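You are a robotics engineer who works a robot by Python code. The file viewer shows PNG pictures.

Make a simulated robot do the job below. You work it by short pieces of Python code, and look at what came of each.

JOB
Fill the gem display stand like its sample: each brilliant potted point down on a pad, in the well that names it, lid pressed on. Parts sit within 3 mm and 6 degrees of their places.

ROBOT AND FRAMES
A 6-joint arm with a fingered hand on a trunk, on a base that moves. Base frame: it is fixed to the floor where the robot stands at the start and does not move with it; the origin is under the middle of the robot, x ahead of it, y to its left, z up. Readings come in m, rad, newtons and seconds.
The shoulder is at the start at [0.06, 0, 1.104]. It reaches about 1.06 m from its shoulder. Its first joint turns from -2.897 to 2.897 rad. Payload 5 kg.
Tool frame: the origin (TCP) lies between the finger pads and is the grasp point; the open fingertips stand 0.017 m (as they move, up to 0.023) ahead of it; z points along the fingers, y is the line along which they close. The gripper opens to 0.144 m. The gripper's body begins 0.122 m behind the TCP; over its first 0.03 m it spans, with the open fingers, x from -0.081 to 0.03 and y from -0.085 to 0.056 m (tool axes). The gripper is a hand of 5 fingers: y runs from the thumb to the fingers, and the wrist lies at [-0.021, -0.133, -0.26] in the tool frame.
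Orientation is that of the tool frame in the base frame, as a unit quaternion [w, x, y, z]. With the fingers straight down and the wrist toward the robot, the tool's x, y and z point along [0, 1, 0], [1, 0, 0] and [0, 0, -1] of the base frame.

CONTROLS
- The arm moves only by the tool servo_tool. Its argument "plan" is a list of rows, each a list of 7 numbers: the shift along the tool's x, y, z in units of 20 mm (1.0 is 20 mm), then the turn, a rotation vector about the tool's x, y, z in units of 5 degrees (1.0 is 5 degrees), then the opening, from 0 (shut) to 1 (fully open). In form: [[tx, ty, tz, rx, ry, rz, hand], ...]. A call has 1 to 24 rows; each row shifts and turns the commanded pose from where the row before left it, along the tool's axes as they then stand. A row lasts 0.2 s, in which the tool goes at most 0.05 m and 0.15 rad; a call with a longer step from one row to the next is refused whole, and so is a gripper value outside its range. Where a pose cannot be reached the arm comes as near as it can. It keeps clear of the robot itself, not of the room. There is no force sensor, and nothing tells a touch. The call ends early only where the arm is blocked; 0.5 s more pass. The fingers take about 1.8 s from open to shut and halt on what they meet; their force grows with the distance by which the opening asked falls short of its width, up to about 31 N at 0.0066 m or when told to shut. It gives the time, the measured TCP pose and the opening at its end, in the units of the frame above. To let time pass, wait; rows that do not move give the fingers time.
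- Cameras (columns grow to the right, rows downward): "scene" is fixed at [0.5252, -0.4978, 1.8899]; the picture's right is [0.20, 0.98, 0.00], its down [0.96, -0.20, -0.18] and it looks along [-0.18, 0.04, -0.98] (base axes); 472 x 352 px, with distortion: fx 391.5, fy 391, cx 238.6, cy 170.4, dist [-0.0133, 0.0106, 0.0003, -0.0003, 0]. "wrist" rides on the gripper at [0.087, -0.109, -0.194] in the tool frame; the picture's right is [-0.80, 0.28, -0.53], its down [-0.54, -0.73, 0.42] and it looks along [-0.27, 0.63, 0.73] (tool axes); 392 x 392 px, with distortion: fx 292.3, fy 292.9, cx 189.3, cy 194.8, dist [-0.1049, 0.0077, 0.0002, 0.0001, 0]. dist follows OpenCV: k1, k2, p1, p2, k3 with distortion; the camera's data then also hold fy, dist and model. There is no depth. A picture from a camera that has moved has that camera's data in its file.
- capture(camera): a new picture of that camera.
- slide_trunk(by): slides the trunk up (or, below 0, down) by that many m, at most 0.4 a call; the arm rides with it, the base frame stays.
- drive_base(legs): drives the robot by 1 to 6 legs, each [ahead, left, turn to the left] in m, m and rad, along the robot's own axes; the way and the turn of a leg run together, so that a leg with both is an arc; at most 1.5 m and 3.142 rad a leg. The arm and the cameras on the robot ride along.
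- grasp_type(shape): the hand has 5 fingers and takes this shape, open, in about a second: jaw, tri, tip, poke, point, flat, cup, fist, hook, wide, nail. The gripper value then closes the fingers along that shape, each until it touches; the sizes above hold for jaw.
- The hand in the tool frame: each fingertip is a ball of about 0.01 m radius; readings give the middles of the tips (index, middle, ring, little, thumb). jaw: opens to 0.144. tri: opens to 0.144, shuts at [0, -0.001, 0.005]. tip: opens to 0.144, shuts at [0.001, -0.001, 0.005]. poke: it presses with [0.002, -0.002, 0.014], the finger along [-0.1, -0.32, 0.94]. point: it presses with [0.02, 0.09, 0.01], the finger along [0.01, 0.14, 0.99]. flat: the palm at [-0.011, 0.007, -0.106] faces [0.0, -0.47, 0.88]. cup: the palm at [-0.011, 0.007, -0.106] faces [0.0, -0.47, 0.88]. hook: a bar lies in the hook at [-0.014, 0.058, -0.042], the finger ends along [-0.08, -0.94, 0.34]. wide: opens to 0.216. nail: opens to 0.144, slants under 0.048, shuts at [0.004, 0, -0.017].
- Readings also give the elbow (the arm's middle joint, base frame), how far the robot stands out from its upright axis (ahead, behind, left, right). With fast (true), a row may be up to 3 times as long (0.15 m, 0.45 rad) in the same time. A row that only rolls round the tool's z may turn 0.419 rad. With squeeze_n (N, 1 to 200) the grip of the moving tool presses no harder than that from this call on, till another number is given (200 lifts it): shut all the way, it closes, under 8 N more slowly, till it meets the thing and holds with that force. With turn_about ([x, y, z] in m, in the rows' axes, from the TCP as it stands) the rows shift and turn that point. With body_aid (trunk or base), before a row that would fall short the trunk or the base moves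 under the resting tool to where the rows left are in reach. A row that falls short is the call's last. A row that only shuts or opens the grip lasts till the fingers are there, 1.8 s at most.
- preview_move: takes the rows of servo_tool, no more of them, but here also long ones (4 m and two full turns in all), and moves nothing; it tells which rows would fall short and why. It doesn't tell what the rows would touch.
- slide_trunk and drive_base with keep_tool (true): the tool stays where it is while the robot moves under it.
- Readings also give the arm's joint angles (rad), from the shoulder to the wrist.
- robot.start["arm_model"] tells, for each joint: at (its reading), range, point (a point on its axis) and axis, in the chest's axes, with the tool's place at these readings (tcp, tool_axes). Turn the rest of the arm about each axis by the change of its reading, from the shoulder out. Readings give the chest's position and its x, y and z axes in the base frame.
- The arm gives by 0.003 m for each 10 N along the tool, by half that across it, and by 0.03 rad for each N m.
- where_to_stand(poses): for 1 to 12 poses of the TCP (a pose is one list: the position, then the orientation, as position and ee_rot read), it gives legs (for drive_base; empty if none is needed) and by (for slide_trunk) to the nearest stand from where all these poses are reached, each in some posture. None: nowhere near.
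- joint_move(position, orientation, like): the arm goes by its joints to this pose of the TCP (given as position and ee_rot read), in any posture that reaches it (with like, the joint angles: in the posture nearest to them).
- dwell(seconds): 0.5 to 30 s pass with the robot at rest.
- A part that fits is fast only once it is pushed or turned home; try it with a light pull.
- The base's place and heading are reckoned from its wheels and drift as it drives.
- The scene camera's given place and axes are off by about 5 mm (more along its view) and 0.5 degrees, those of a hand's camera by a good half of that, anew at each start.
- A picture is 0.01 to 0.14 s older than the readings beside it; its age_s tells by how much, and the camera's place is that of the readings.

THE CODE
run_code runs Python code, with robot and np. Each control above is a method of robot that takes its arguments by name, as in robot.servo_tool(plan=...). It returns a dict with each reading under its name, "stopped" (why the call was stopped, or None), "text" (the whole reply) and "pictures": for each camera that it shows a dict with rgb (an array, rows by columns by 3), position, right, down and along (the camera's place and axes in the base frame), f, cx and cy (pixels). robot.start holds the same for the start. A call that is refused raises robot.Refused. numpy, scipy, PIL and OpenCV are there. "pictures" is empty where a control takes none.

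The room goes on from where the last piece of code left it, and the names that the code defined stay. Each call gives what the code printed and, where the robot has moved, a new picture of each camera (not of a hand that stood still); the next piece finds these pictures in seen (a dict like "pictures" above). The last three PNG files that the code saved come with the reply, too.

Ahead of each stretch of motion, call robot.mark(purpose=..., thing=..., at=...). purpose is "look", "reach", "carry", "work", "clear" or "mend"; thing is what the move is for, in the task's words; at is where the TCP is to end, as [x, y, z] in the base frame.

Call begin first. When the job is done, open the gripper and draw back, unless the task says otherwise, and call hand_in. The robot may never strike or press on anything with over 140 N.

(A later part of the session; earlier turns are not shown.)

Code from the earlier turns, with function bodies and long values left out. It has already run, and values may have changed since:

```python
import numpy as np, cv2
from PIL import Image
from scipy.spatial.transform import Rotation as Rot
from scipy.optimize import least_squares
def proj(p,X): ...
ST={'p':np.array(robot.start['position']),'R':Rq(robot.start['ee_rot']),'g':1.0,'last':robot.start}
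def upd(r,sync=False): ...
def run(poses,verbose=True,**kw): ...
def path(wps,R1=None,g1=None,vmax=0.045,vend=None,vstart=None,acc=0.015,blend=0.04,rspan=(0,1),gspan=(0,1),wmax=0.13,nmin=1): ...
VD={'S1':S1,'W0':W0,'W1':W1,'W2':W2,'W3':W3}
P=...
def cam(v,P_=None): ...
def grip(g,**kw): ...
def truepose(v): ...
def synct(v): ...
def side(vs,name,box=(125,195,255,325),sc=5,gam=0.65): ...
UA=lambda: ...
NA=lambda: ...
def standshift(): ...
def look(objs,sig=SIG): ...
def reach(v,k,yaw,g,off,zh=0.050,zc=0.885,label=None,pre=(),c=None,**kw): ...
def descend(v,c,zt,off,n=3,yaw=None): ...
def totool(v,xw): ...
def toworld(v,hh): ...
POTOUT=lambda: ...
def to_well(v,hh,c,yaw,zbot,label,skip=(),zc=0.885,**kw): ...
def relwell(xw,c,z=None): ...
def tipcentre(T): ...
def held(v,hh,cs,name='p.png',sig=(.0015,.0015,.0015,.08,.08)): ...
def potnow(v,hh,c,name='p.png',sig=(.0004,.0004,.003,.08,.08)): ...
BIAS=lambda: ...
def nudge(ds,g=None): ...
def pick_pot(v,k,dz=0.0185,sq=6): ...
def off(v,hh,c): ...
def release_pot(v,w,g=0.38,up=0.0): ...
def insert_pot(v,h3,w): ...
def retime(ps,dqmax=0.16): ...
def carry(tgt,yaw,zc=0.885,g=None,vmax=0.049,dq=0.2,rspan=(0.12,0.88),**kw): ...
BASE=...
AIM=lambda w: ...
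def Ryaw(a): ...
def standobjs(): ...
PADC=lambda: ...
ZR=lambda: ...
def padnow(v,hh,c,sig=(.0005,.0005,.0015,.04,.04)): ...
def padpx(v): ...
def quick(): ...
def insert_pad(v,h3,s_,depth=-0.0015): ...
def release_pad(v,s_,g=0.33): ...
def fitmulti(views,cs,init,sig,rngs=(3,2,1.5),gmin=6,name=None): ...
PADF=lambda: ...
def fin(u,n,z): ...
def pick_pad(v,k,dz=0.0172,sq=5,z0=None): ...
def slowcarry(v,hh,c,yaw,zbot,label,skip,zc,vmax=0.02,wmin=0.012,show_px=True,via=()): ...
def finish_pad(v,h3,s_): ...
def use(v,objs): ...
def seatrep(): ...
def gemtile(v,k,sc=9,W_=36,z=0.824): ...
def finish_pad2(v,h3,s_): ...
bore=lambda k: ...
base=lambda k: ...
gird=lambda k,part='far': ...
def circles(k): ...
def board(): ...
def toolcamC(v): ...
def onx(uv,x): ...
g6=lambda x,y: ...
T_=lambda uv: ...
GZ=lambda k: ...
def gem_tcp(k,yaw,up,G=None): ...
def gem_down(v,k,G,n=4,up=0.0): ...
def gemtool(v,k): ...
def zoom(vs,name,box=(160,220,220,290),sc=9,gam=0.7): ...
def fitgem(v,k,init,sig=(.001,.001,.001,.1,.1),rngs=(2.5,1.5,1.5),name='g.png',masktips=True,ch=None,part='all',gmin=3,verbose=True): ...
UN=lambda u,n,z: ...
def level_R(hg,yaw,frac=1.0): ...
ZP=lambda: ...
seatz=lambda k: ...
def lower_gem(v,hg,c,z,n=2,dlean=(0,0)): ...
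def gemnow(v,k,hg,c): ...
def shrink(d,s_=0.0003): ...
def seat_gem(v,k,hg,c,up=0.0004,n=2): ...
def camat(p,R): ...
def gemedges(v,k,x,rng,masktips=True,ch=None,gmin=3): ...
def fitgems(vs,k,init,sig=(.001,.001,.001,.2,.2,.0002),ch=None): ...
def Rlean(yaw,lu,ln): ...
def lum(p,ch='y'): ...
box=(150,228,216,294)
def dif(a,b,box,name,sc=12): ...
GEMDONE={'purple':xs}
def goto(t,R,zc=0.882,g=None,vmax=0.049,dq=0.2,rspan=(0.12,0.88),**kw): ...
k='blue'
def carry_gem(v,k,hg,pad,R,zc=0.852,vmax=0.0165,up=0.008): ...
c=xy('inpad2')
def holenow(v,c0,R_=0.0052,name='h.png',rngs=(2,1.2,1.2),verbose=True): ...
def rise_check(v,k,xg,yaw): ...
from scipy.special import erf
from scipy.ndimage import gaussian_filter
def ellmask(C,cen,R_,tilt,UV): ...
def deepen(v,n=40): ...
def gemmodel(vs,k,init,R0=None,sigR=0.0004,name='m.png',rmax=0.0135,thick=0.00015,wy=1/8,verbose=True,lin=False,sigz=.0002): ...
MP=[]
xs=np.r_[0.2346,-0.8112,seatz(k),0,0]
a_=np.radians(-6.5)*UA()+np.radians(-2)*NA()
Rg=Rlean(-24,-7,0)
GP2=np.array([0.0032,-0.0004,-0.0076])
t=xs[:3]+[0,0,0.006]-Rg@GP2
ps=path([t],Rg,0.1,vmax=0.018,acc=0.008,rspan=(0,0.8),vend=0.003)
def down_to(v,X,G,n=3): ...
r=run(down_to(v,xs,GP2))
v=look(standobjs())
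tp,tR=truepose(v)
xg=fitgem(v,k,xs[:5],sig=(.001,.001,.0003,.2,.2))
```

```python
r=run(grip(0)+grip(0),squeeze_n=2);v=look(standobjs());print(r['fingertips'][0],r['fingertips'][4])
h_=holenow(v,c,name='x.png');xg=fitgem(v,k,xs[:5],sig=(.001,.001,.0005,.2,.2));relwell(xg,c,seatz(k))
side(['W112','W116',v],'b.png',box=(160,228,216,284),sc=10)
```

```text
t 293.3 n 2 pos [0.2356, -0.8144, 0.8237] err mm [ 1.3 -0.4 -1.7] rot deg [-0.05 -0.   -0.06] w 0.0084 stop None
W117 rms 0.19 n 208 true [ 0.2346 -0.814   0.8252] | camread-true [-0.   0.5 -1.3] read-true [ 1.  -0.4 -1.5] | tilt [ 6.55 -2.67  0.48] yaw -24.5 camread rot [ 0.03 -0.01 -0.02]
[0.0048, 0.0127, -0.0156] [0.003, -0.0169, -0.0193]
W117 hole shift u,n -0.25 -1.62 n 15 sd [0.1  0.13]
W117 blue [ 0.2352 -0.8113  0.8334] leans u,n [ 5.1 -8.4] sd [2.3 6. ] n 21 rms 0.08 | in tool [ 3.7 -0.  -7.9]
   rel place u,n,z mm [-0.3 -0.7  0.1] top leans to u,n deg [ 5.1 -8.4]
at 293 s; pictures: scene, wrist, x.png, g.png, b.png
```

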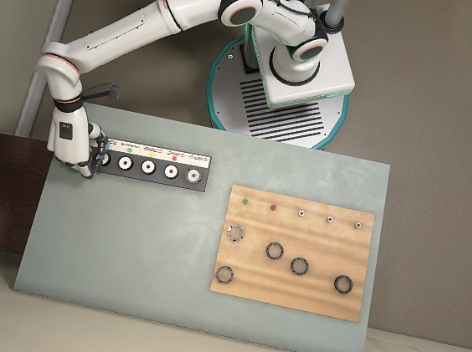

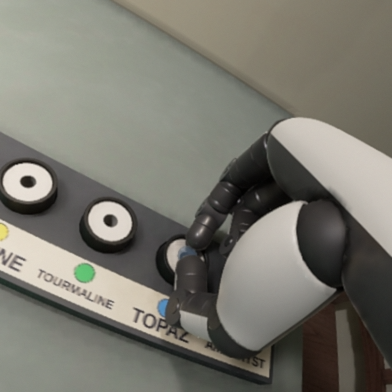

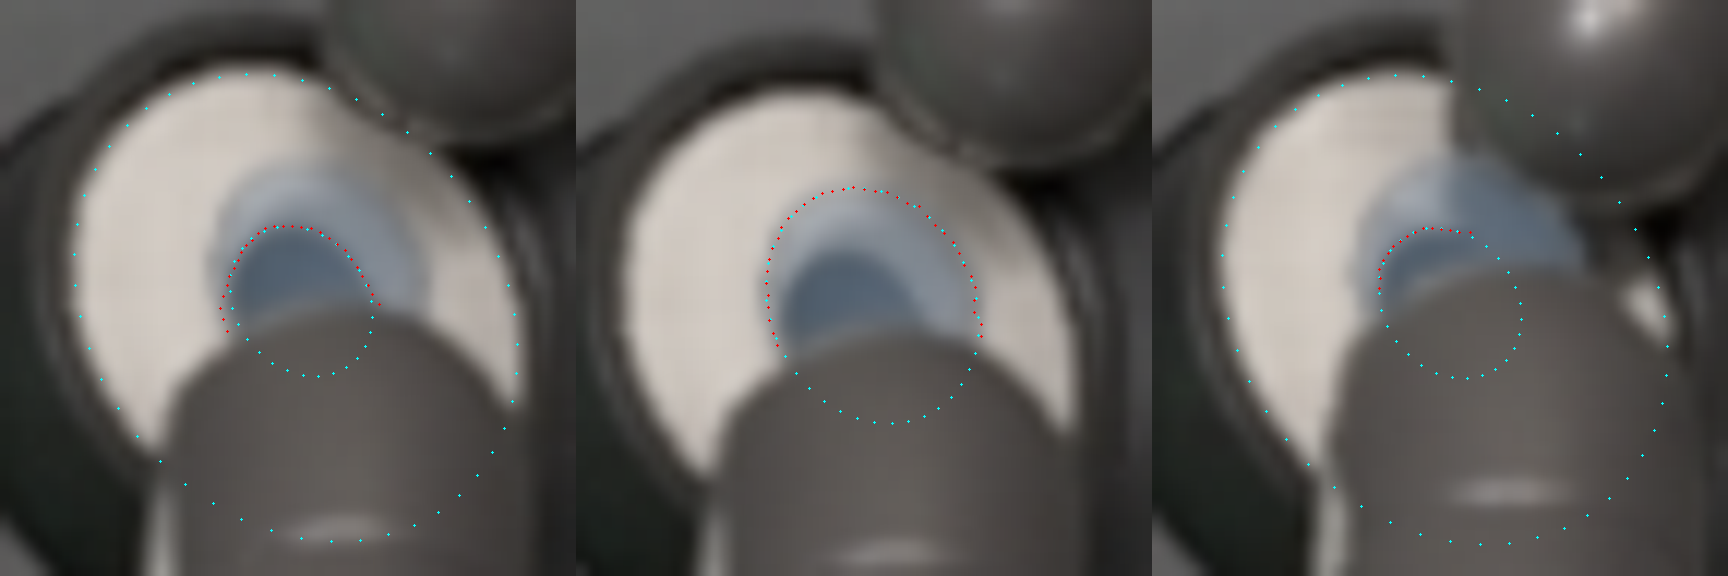

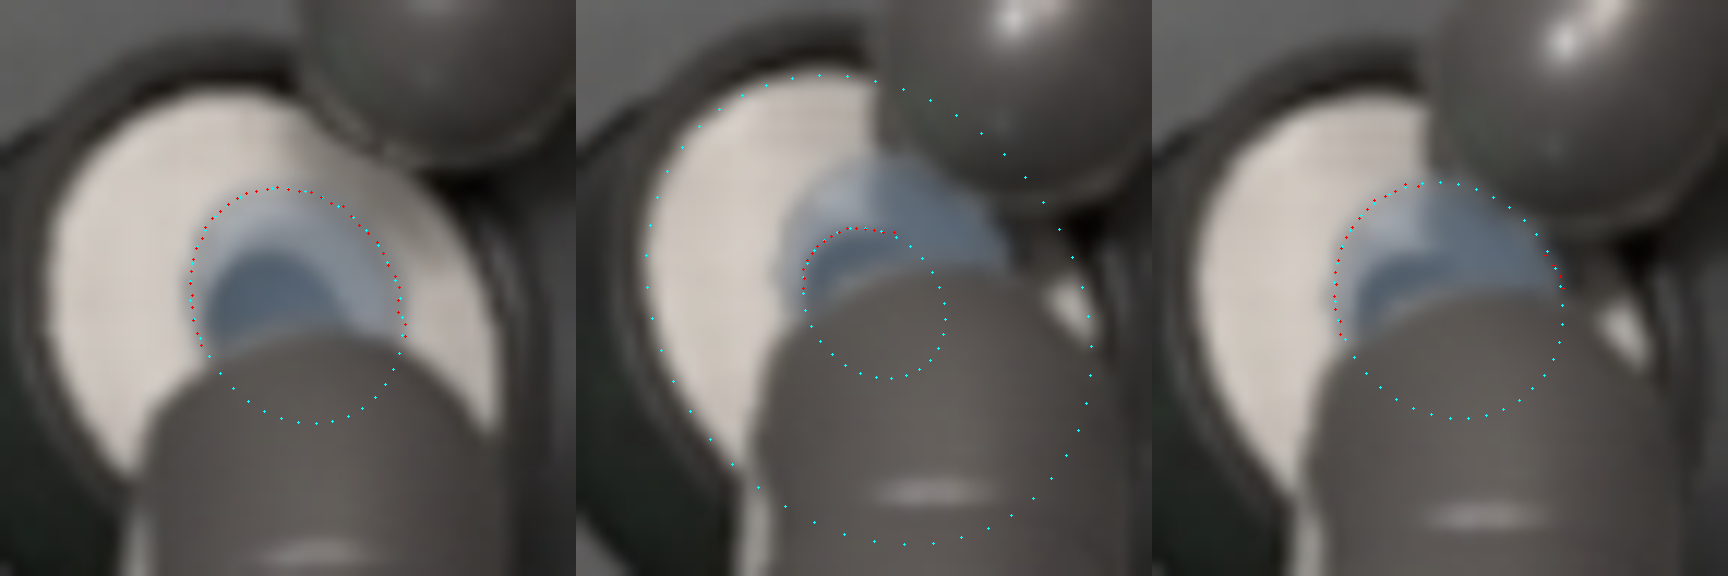

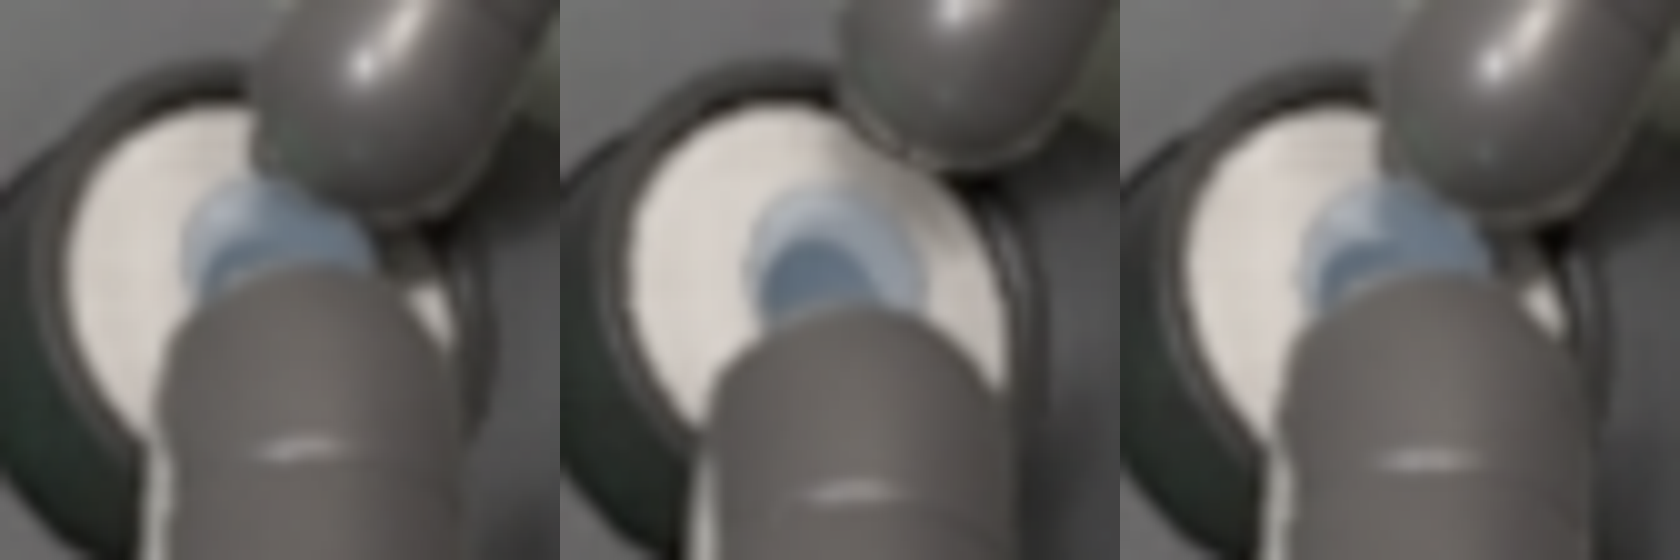

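```python
r=run(grip(0.095));v=look(standobjs());print(r['fingertips'][0],r['fingertips'][4]);h_=holenow(v,c,name='x.png')
xg=fitgem(v,k,np.r_[h_,seatz(k)],sig=(.001,.001,.0003,.2,.2));relwell(xg,c,seatz(k))
dif('W116',v,box,'a.png',9)
```

```text
t 294.3 n 1 pos [0.2357, -0.8143, 0.8233] err mm [ 1.4 -0.3 -2.1] rot deg [-0.02  0.15  0.04] w 0.0123 stop None
W118 rms 0.2 n 207 true [ 0.2348 -0.814   0.8245] | camread-true [ 0.4 -0.3 -0.8] read-true [ 0.9 -0.3 -1.2] | tilt [ 6.6  -2.74  0.48] yaw -24.46 camread rot [ 0.01 -0.03 -0.03]
[0.0046, 0.0161, -0.0163] [0.0031, -0.019, -0.0193]
W118 hole shift u,n -0.27 -1.8 n 24 sd [0.08 0.09]
W118 blue [ 0.2348 -0.8112  0.8334] leans u,n [ 2.1 -8.7] sd [1.5 3.2] n 38 rms 0.15 | in tool [ 3.6 -0.6 -8.5]
   rel place u,n,z mm [-0.3 -1.2  0. ] top leans to u,n deg [ 2.1 -8.7]
at 295 s; pictures: scene, wrist, x.png, g.png, a.png
```

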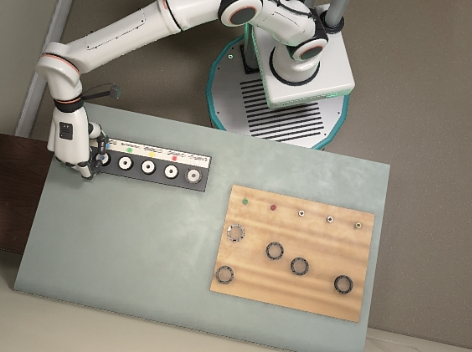

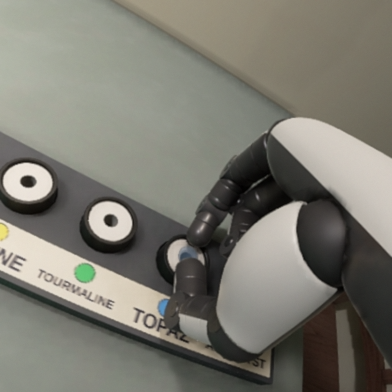

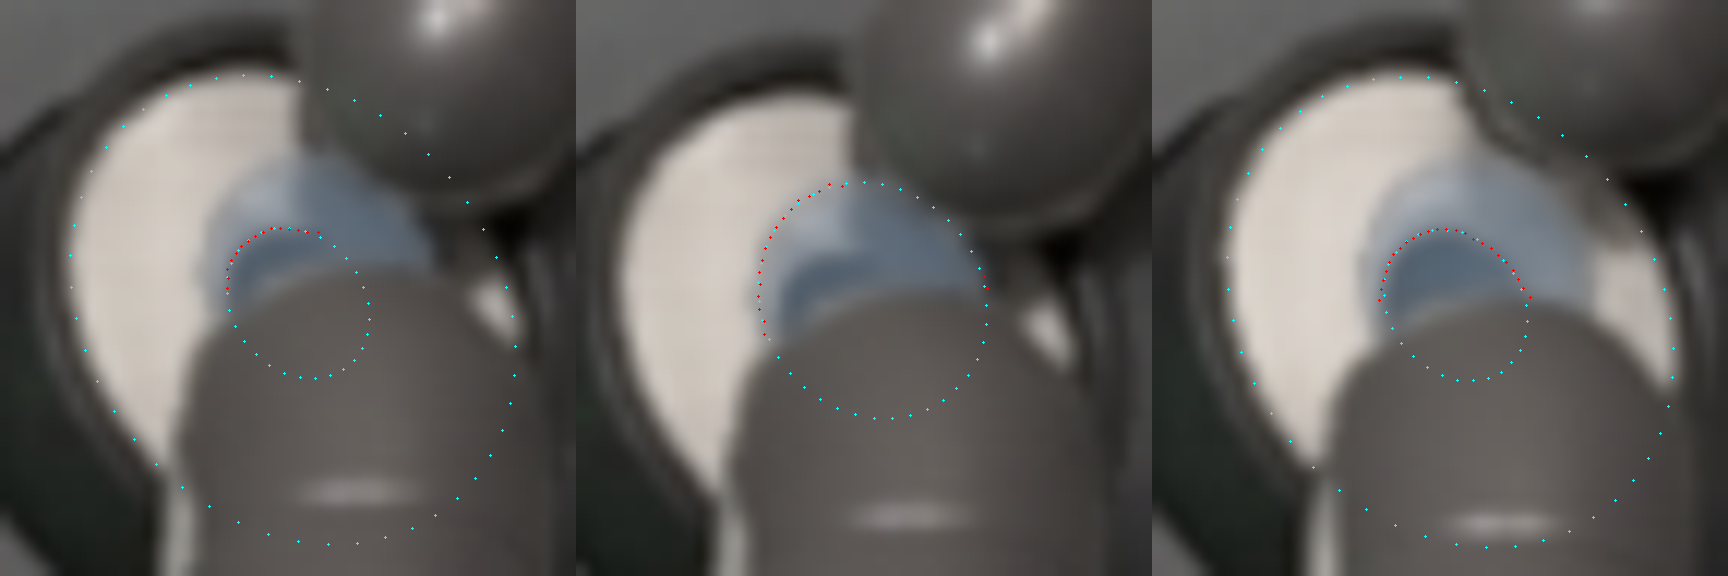

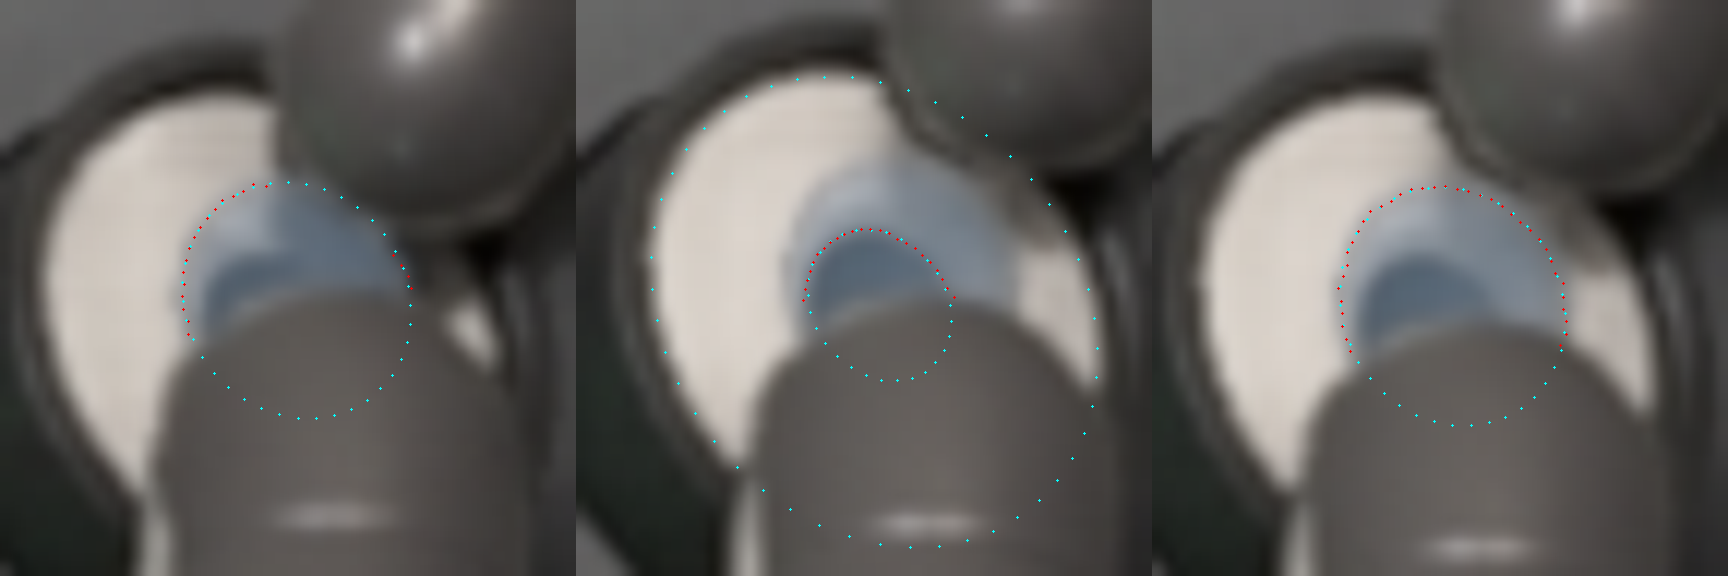

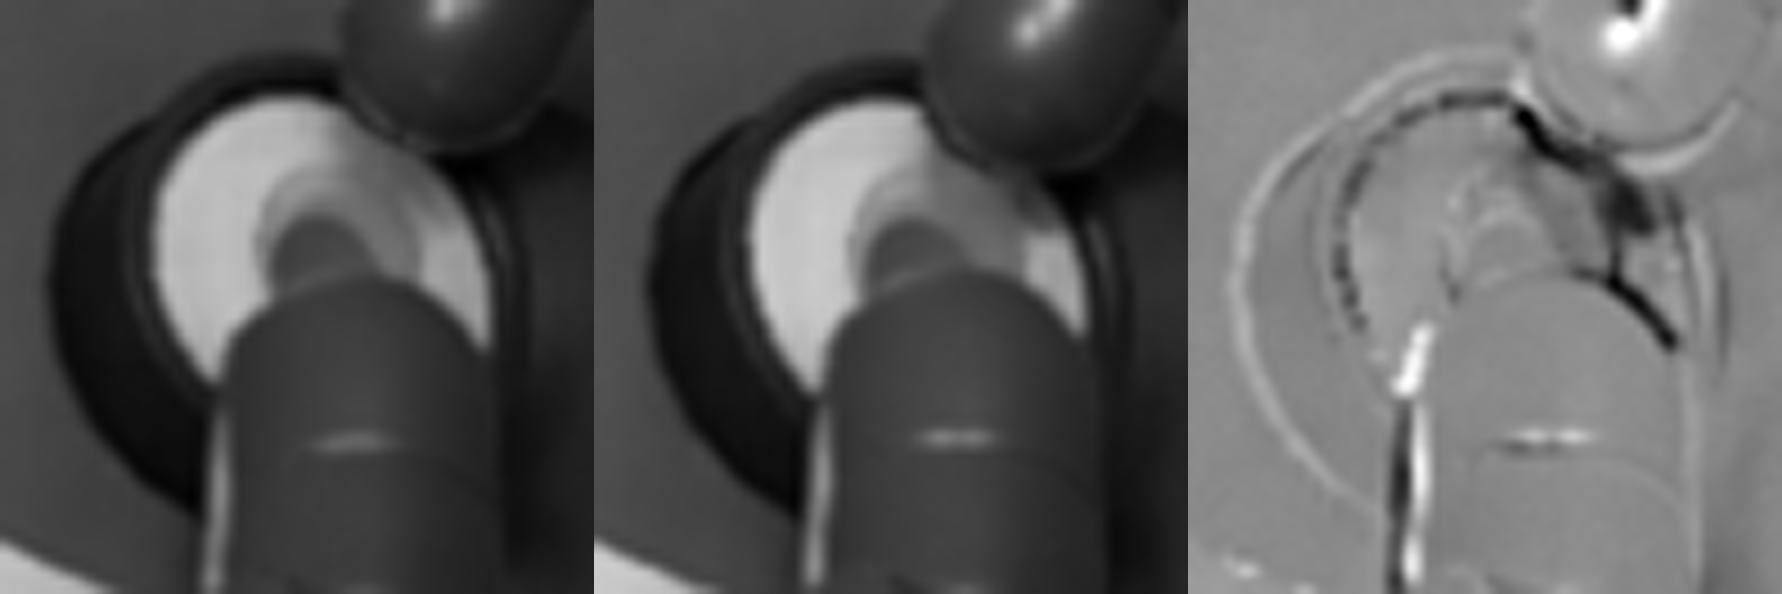

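```python
r=run(grip(0)+grip(0),squeeze_n=5);v=look(standobjs());print(r['fingertips'][0],r['fingertips'][4]);deepen(v,12)
h_=holenow(v,c,name='x.png');xg=fitgem(v,k,np.r_[h_,seatz(k)+0.001],sig=(.001,.001,.0005,.2,.2));relwell(xg,c,seatz(k))
side(['W112','W117',v],'b.png',box=(160,228,216,284),sc=10)
```

```text
t 295.5 n 2 pos [0.2357, -0.8144, 0.8239] err mm [ 1.4 -0.4 -1.5] rot deg [-0.15 -0.07  0.03] w 0.0078 stop None
W119 rms 0.19 n 209 true [ 0.2348 -0.8141  0.8253] | camread-true [ 0.4 -0.3 -0.9] read-true [ 0.9 -0.3 -1.4] | tilt [ 6.59 -2.79  0.49] yaw -24.47 camread rot [ 0.01 -0.03 -0.03]
[0.0049, 0.0129, -0.0157] [0.0025, -0.0166, -0.0198]
W119 hole shift u,n 0.09 -1.79 n 17 sd [0.1  0.13]
W119 blue [ 0.2345 -0.8105  0.8344] leans u,n [  5.  -10.8] sd [2.7 5.6] n 24 rms 0.14 | in tool [ 4.2 -1.1 -8.8]
   rel place u,n,z mm [ 0.2 -1.7  1. ] top leans to u,n deg [  5.  -10.8]
at 295 s; pictures: scene, wrist, x.png, g.png, b.png
```

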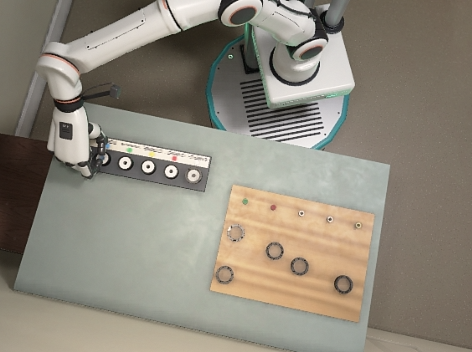

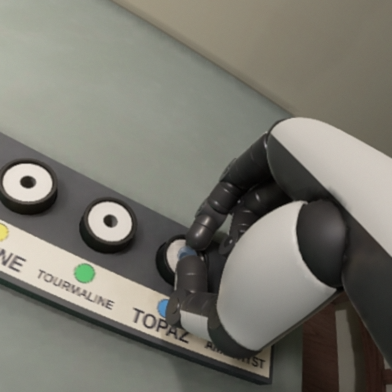

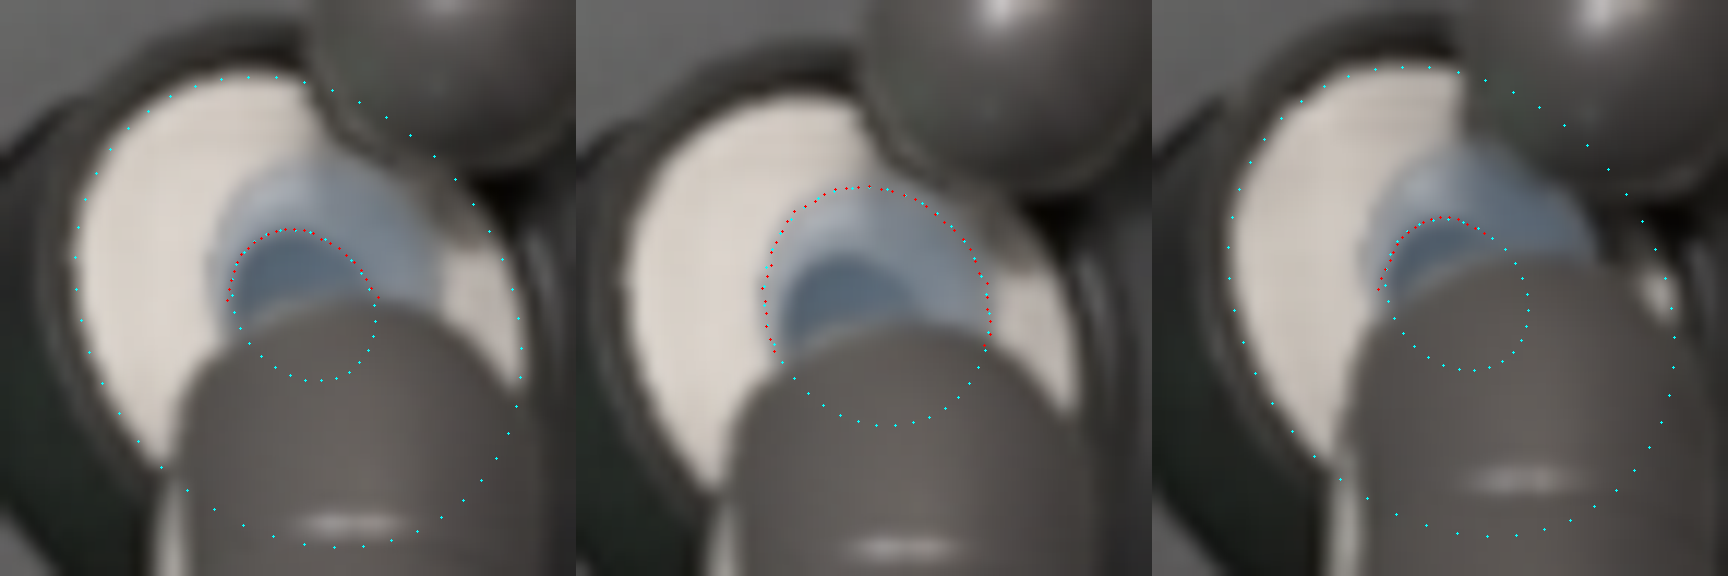

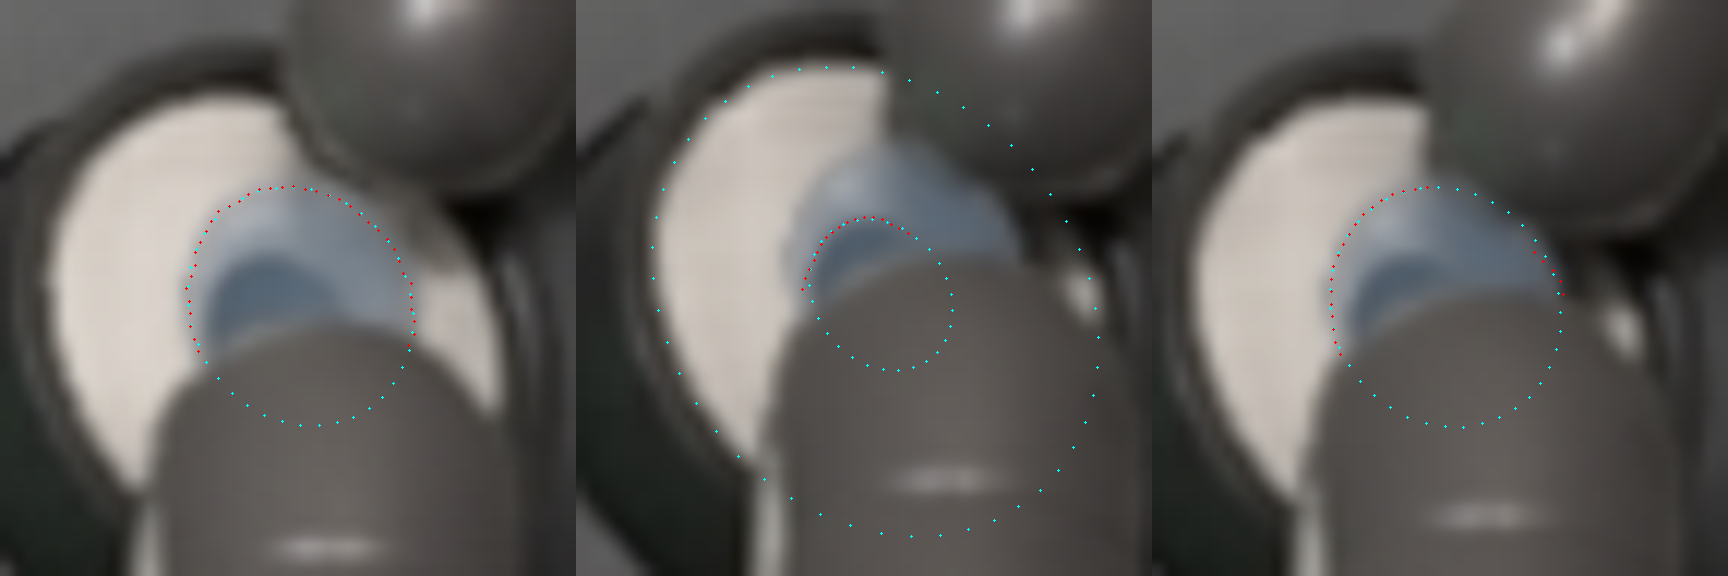

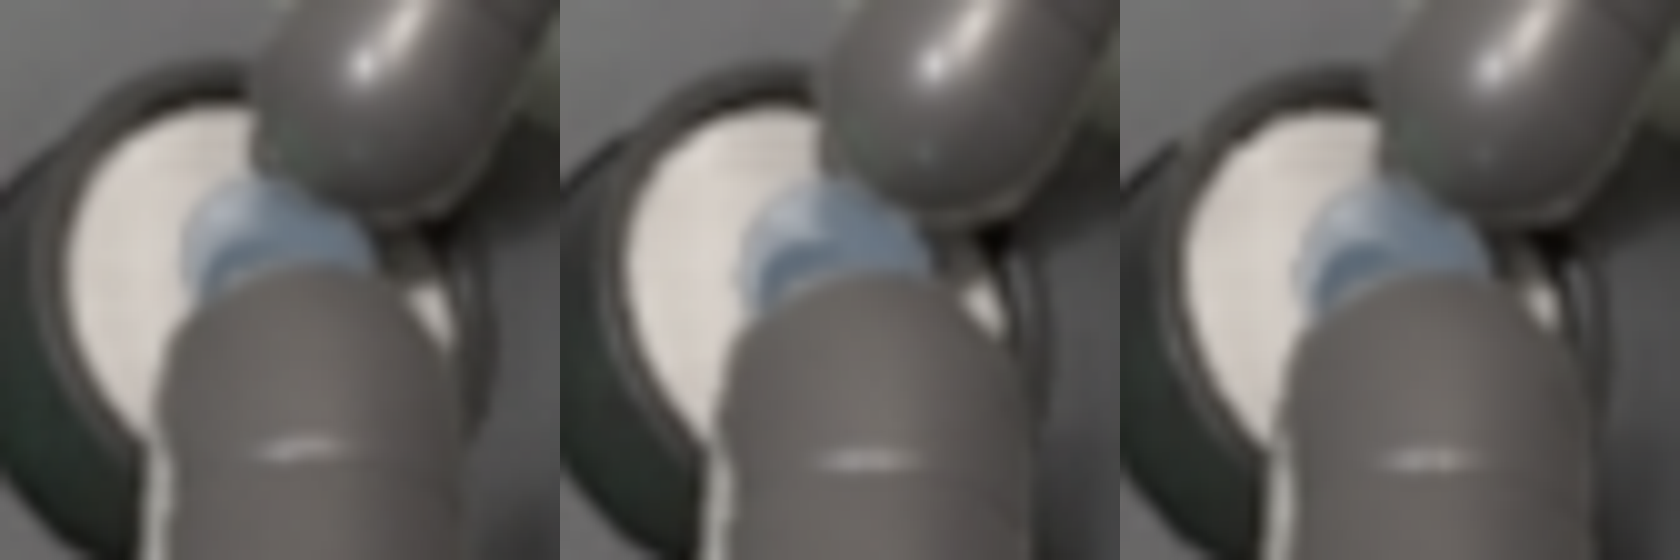

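```python
print(BASE)
r=run(grip(0.095));v=look(standobjs());deepen(v,12);print(r['fingertips'][0],r['fingertips'][4]);h_=holenow(v,c,name='x.png')
xg=fitgem(v,k,np.r_[h_,seatz(k)],sig=(.001,.001,.0003,.2,.2));relwell(xg,c,seatz(k))
r=robot.slide_trunk(by=0.0015);print(r['text']);upd(r)
v=look(standobjs());deepen(v,12);print(r['fingertips'][0],r['fingertips'][4]);h_=holenow(v,c,name='x.png')
xg=fitgem(v,k,np.r_[h_,seatz(k)],sig=(.001,.001,.0003,.2,.2));relwell(xg,c,seatz(k))
```

```text
(-0.075, -0.1849, 0.001, 0.8337)
t 296.8 n 1 pos [0.2357, -0.8144, 0.8236] err mm [ 1.4 -0.4 -1.8] rot deg [-0.11  0.09 -0.06] w 0.0128 stop None
W120 rms 0.19 n 207 true [ 0.2349 -0.814   0.825 ] | camread-true [ 0.3 -0.3 -0.8] read-true [ 0.8 -0.4 -1.4] | tilt [ 6.6  -2.73  0.48] yaw -24.46 camread rot [ 0.01 -0.03 -0.03]
[0.0052, 0.0163, -0.0163] [0.003, -0.019, -0.0195]
W120 hole shift u,n -0.06 -1.85 n 25 sd [0.08 0.08]
W120 blue [ 0.2348 -0.811   0.8334] leans u,n [ 1.4 -9.8] sd [1.5 3.2] n 37 rms 0.15 | in tool [ 3.7 -0.7 -8.1]
   rel place u,n,z mm [-0.1 -1.2  0. ] top leans to u,n deg [ 1.4 -9.8]
time: 297.3
position: [0.2358, -0.8143, 0.8241]
ee_rot: [-0.006, 0.838, 0.541, 0.068]
gripper_width: 0.0127
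shape: nail
fingertips: [[0.0052, 0.0163, -0.0163], [-0.012, -0.0056, -0.0705], [-0.0352, -0.0099, -0.0823], [-0.0521, -0.0105, -0.0908], [0.0031, -0.0199, -0.0182]]
joint angles: [1.421, 0.527, 0.0, 1.257, 0.347, 1.333, -1.574]
elbow: [0.0151, -0.3931, 1.1215]
trunk travel left (down, up): [-0.245, 0.345]
robot x, y, heading: [-0.0723, -0.1843, -0.0]
stands out: [0.381, 0.319, 0.319, 0.733]
chest position: [-0.074, -0.1861, 0.8352]
chest axes: [[1.0, -0.0011, 0.0], [0.0011, 1.0, 0.0014], [0.0, -0.0014, 1.0]]
W121 rms 0.2 n 207 true [ 0.235  -0.8139  0.8257] | camread-true [-0.2  0.9 -1.7] read-true [ 0.8 -0.4 -1.6] | tilt [ 6.59 -2.7   0.48] yaw -24.46 camread rot [0.03 0.   0.01]
[0.0052, 0.0163, -0.0163] [0.0031, -0.0199, -0.0182]
W121 hole shift u,n -0.05 -1.92 n 24 sd [0.08 0.09]
W121 blue [ 0.2348 -0.8111  0.8334] leans u,n [ 2.2 -8.5] sd [1.4 2.9] n 40 rms 0.14 | in tool [ 3.5 -0.8 -7.4]
   rel place u,n,z mm [-0.2 -1.2  0.1] top leans to u,n deg [ 2.2 -8.5]
at 298 s; pictures: scene, wrist, x.png, g.png
```

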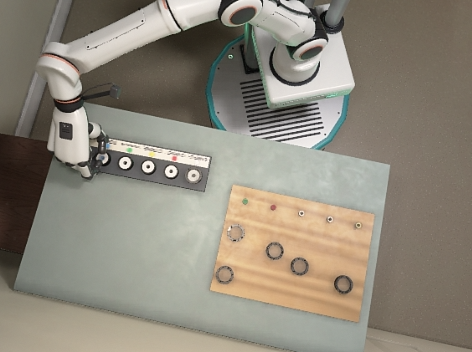

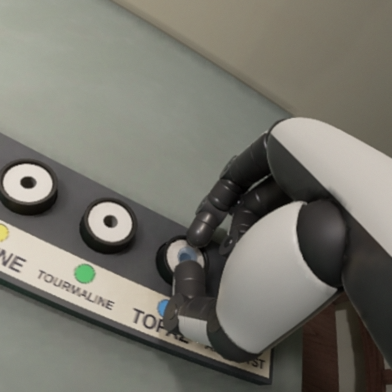

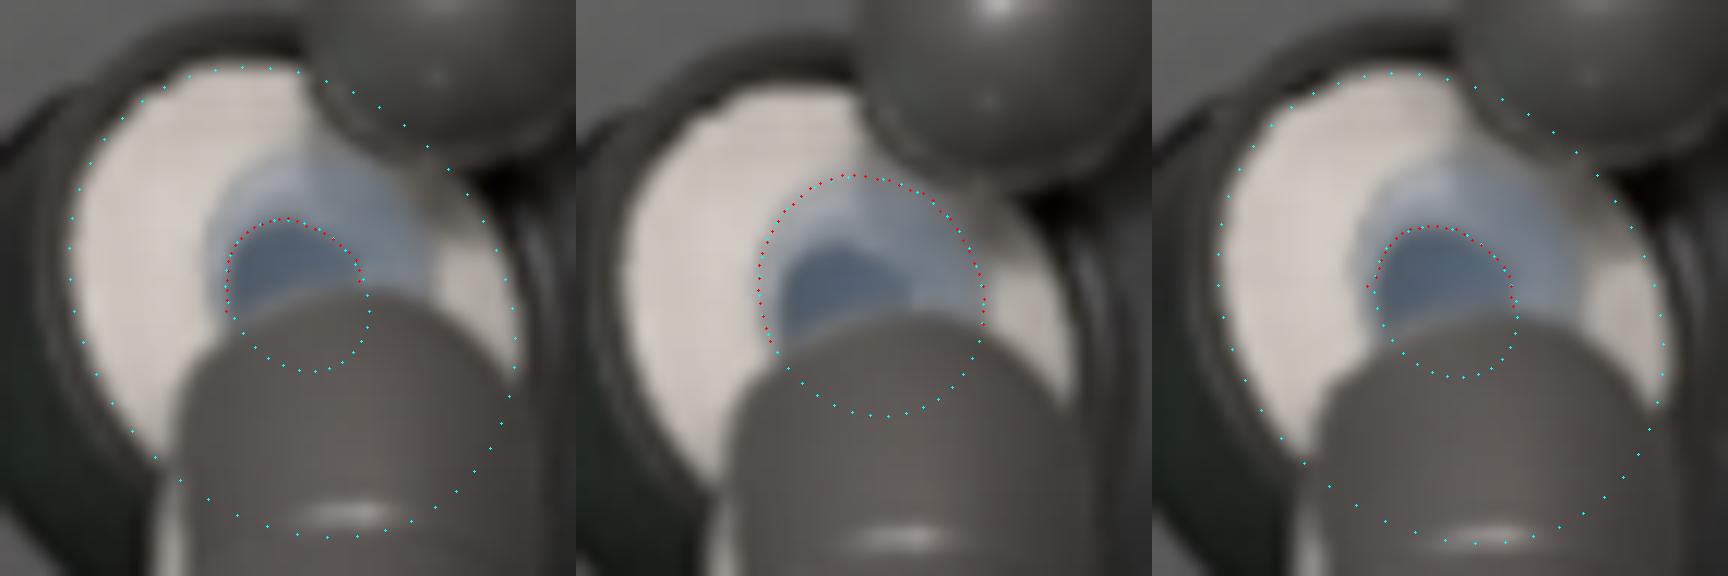

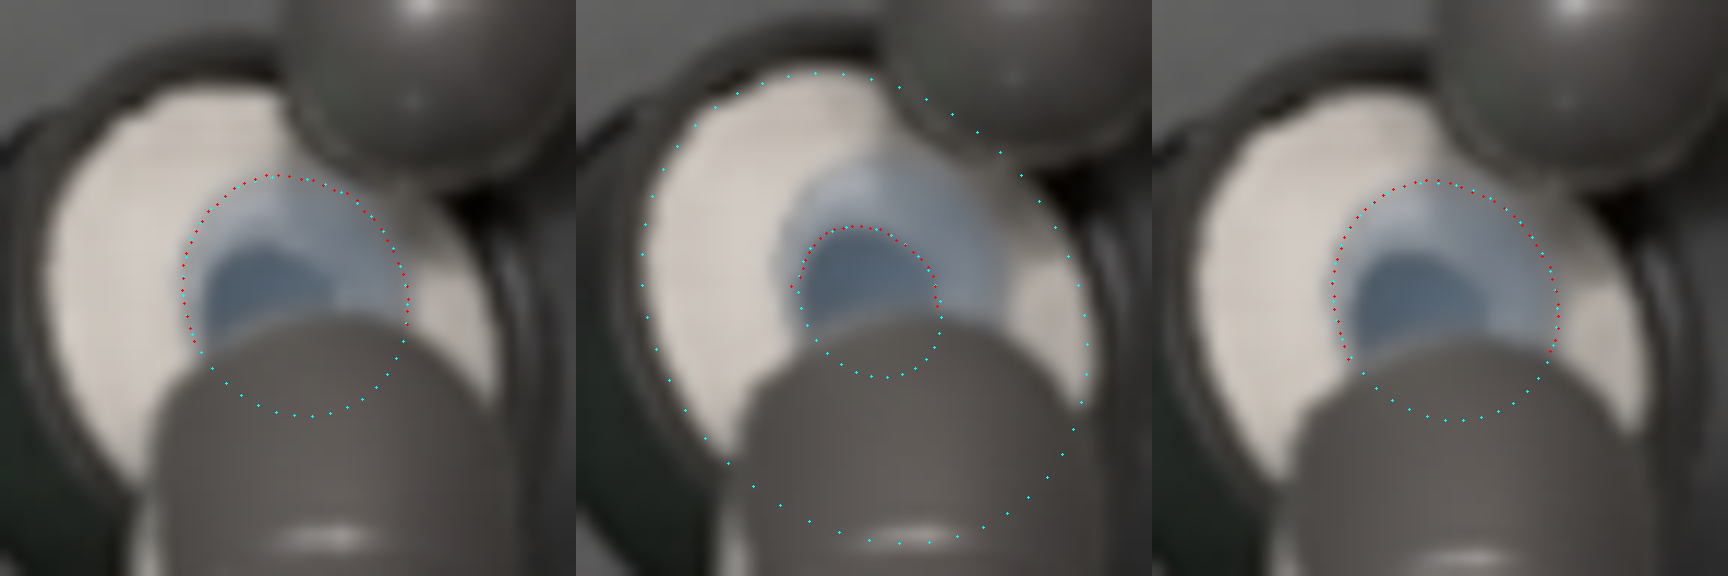

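```python
def grid_on(v,z,c0,name,box=(165,222,215,272),sc=22,gam=0.55):
    p=VD[v];x0,y0,x1,y1=box;C=cam(v)
    I=np.array(Image.fromarray((255*(p['rgbf'][y0:y1,x0:x1]/255)**gam).astype(np.uint8)).resize(((x1-x0)*sc,(y1-y0)*sc),Image.BICUBIC));T=lambda uv:np.round(((uv-[x0,y0]+.5)*sc-.5)).astype(int)
    tp,tR=truepose(v);ex=tR[:,0].copy();ex[2]=0;ex/=np.linalg.norm(ex);ey=np.array([ex[1],-ex[0],0])
    for a in range(-10,11,2):
        for b in range(6,19,2):
            q=T(proj(C,np.r_[c0,z]+ex*a*1e-3+ey*b*1e-3));cv2.circle(I,(int(q[0]),int(q[1])),2 if a else 4,(0,255,255) if b!=10 else (255,0,0),-1)
    Image.fromarray(I).save(name);b=tp+tR@p['tips'][0]-np.r_[c0,z];print('index ball from origin',(np.array([b@ex,b@ey,b[2]])*1e3).round(1));b=tp+tR@p['tips'][4]-np.r_[c0,z];print('thumb',(np.array([b@ex,b@ey,b[2]])*1e3).round(1))
grid_on('W121',ZP(),h_,'a.png');grid_on('W120',ZP(),h_,'b.png');side(['W114','W115','W104'],'c.png',box=(180,212,222,254),sc=14,gam=0.5)
```

```text
index ball from origin [ 0.4 17.2 13. ]
thumb [ -1.7 -19.1  12.2]
index ball from origin [ 0.2 17.1 12.3]
thumb [ -2.1 -18.3  12.9]
at 298 s; pictures: a.png, b.png, c.png
```

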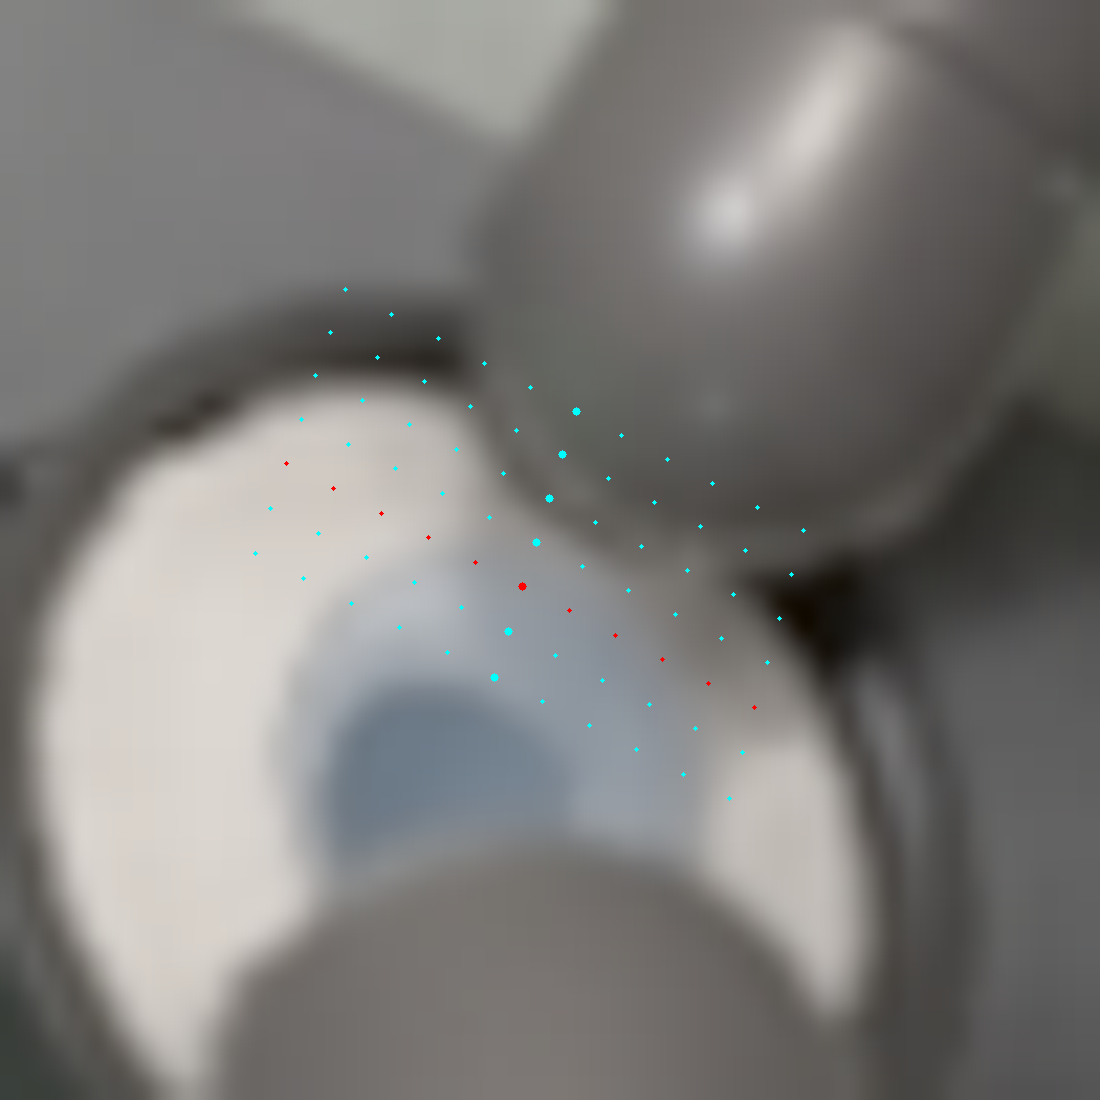

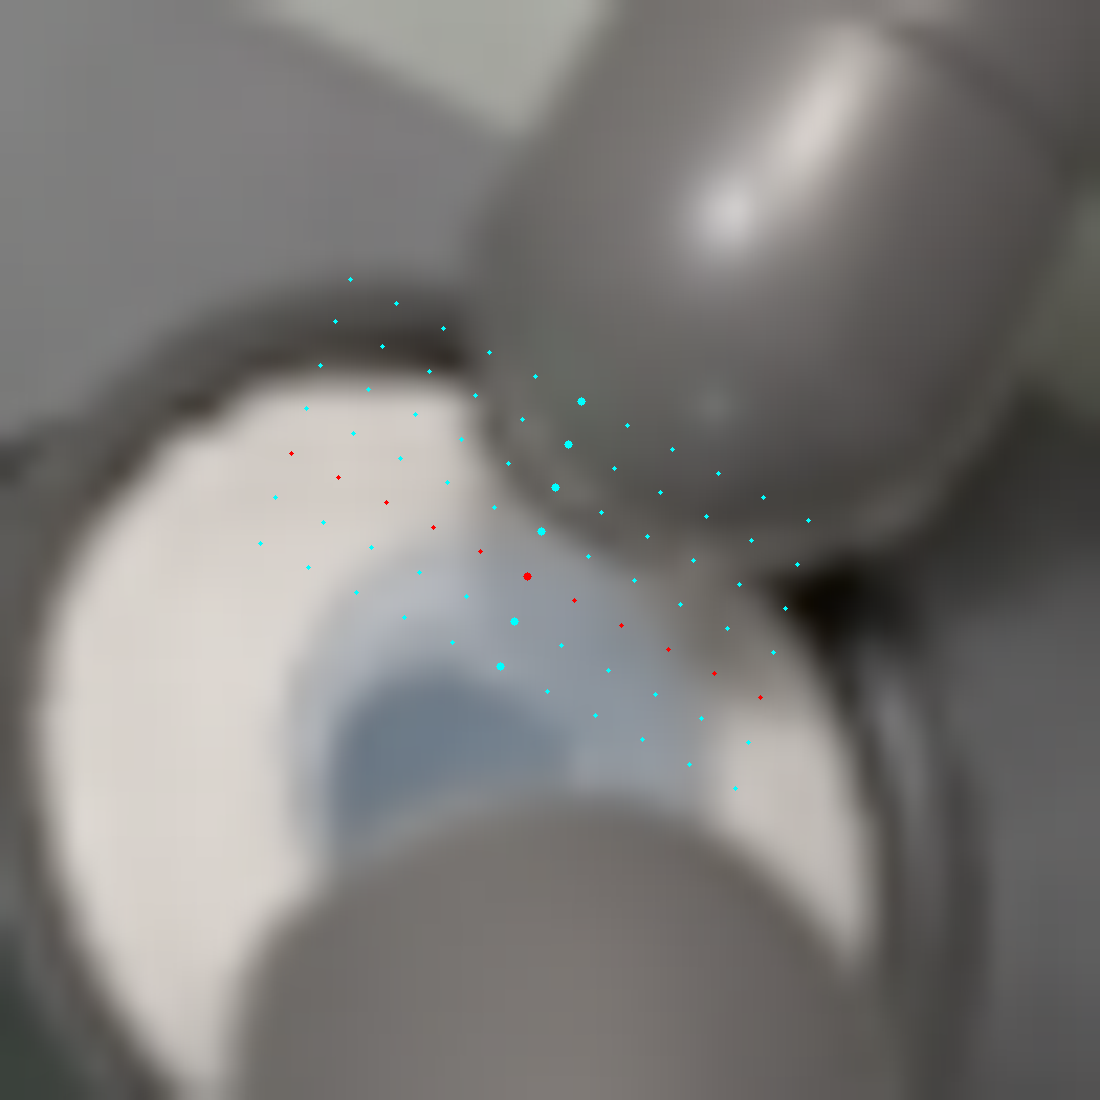

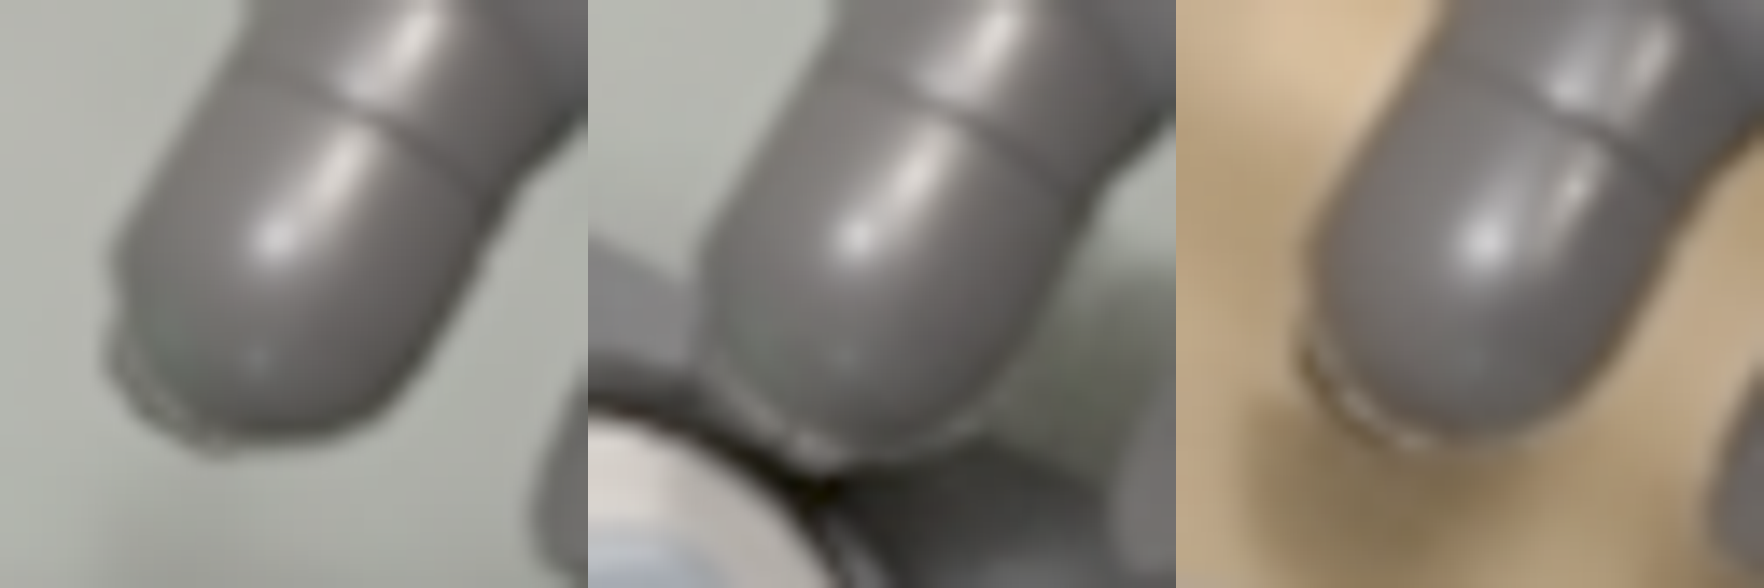

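```python
BASE=(BASE[0],BASE[1],BASE[2],BASE[3]+0.0015)
def nailtip(v,h):
    p=VD[v];tp,tR=truepose(v);b=tp+tR@p['tips'][0];ey=tR[:,1].copy();ey[2]=0;ey/=np.linalg.norm(ey);t=b-0.0045*ey-[0,0,0.0123]
    d=t-np.r_[h,ZP()];o=np.array([d@UA(),d@NA(),d[2]])*1e3;print('nail tip from hole u,n, above pad',o.round(1));return o
o=nailtip(v,h_);synct(v)
robot.mark(purpose='mend',thing='topaz brilliant that leans on its pad',at=list(ST['p']-0.0062*NA()+[0,0,0.004]))
du,dn=0.3-o[0],6.5-o[1]
r=run(nudge([(0,0,3),(du*.2,dn*.2,3.5),(du*.5,dn*.5,0.8),(du*.3,dn*.3,0)]));v=look(standobjs());deepen(v,12)
h_=holenow(v,h_,name='x.png');o=nailtip(v,h_)
xg=fitgem(v,k,np.r_[h_,seatz(k)],sig=(.001,.001,.0003,.2,.2));relwell(xg,h_,seatz(k))
x_=gemmodel([v],k,xg[:3],R0=0.00785,sigR=0.0001)
```

```text
nail tip from hole u,n, above pad [-0.  12.7  0.7]
t 299.2 n 4 pos [0.2292, -0.8117, 0.8327] err mm [-0.1 -0.4 -0.3] rot deg [-0.15  0.15  0.01] w 0.0142 stop None
W122 rms 0.14 n 209 true [ 0.2291 -0.8111  0.8333] | camread-true [ 0.4 -0.8 -0.7] read-true [ 0.1 -0.6 -0.6] | tilt [ 6.51 -2.69  0.48] yaw -24.51 camread rot [ 0.01 -0.03 -0.05]
W122 hole shift u,n 0.05 -0.0 n 28 sd [0.08 0.08]
nail tip from hole u,n, above pad [-0.8  8.3  7.2]
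W122 blue [ 0.2348 -0.8109  0.8334] leans u,n [ 0.4 -9.3] sd [1.4 2.5] n 42 rms 0.13 | in tool [2.5 5.1 0.6]
   rel place u,n,z mm [-0.   0.7  0. ] top leans to u,n deg [ 0.4 -9.3]
['W122'] blue [ 0.2348 -0.8106  0.8335] R 7.78 LEANS u,n [ 0.8 -8.5] sd [0.5 0.4] blur [0.79 1.38 0.3 ] rms 1.61 shadow [-3.4 -4.2  1.9] 0.8 hole u,n [-0.91  0.24 -1.37]
at 299 s; pictures: scene, wrist, x.png, g.png, m.png
```

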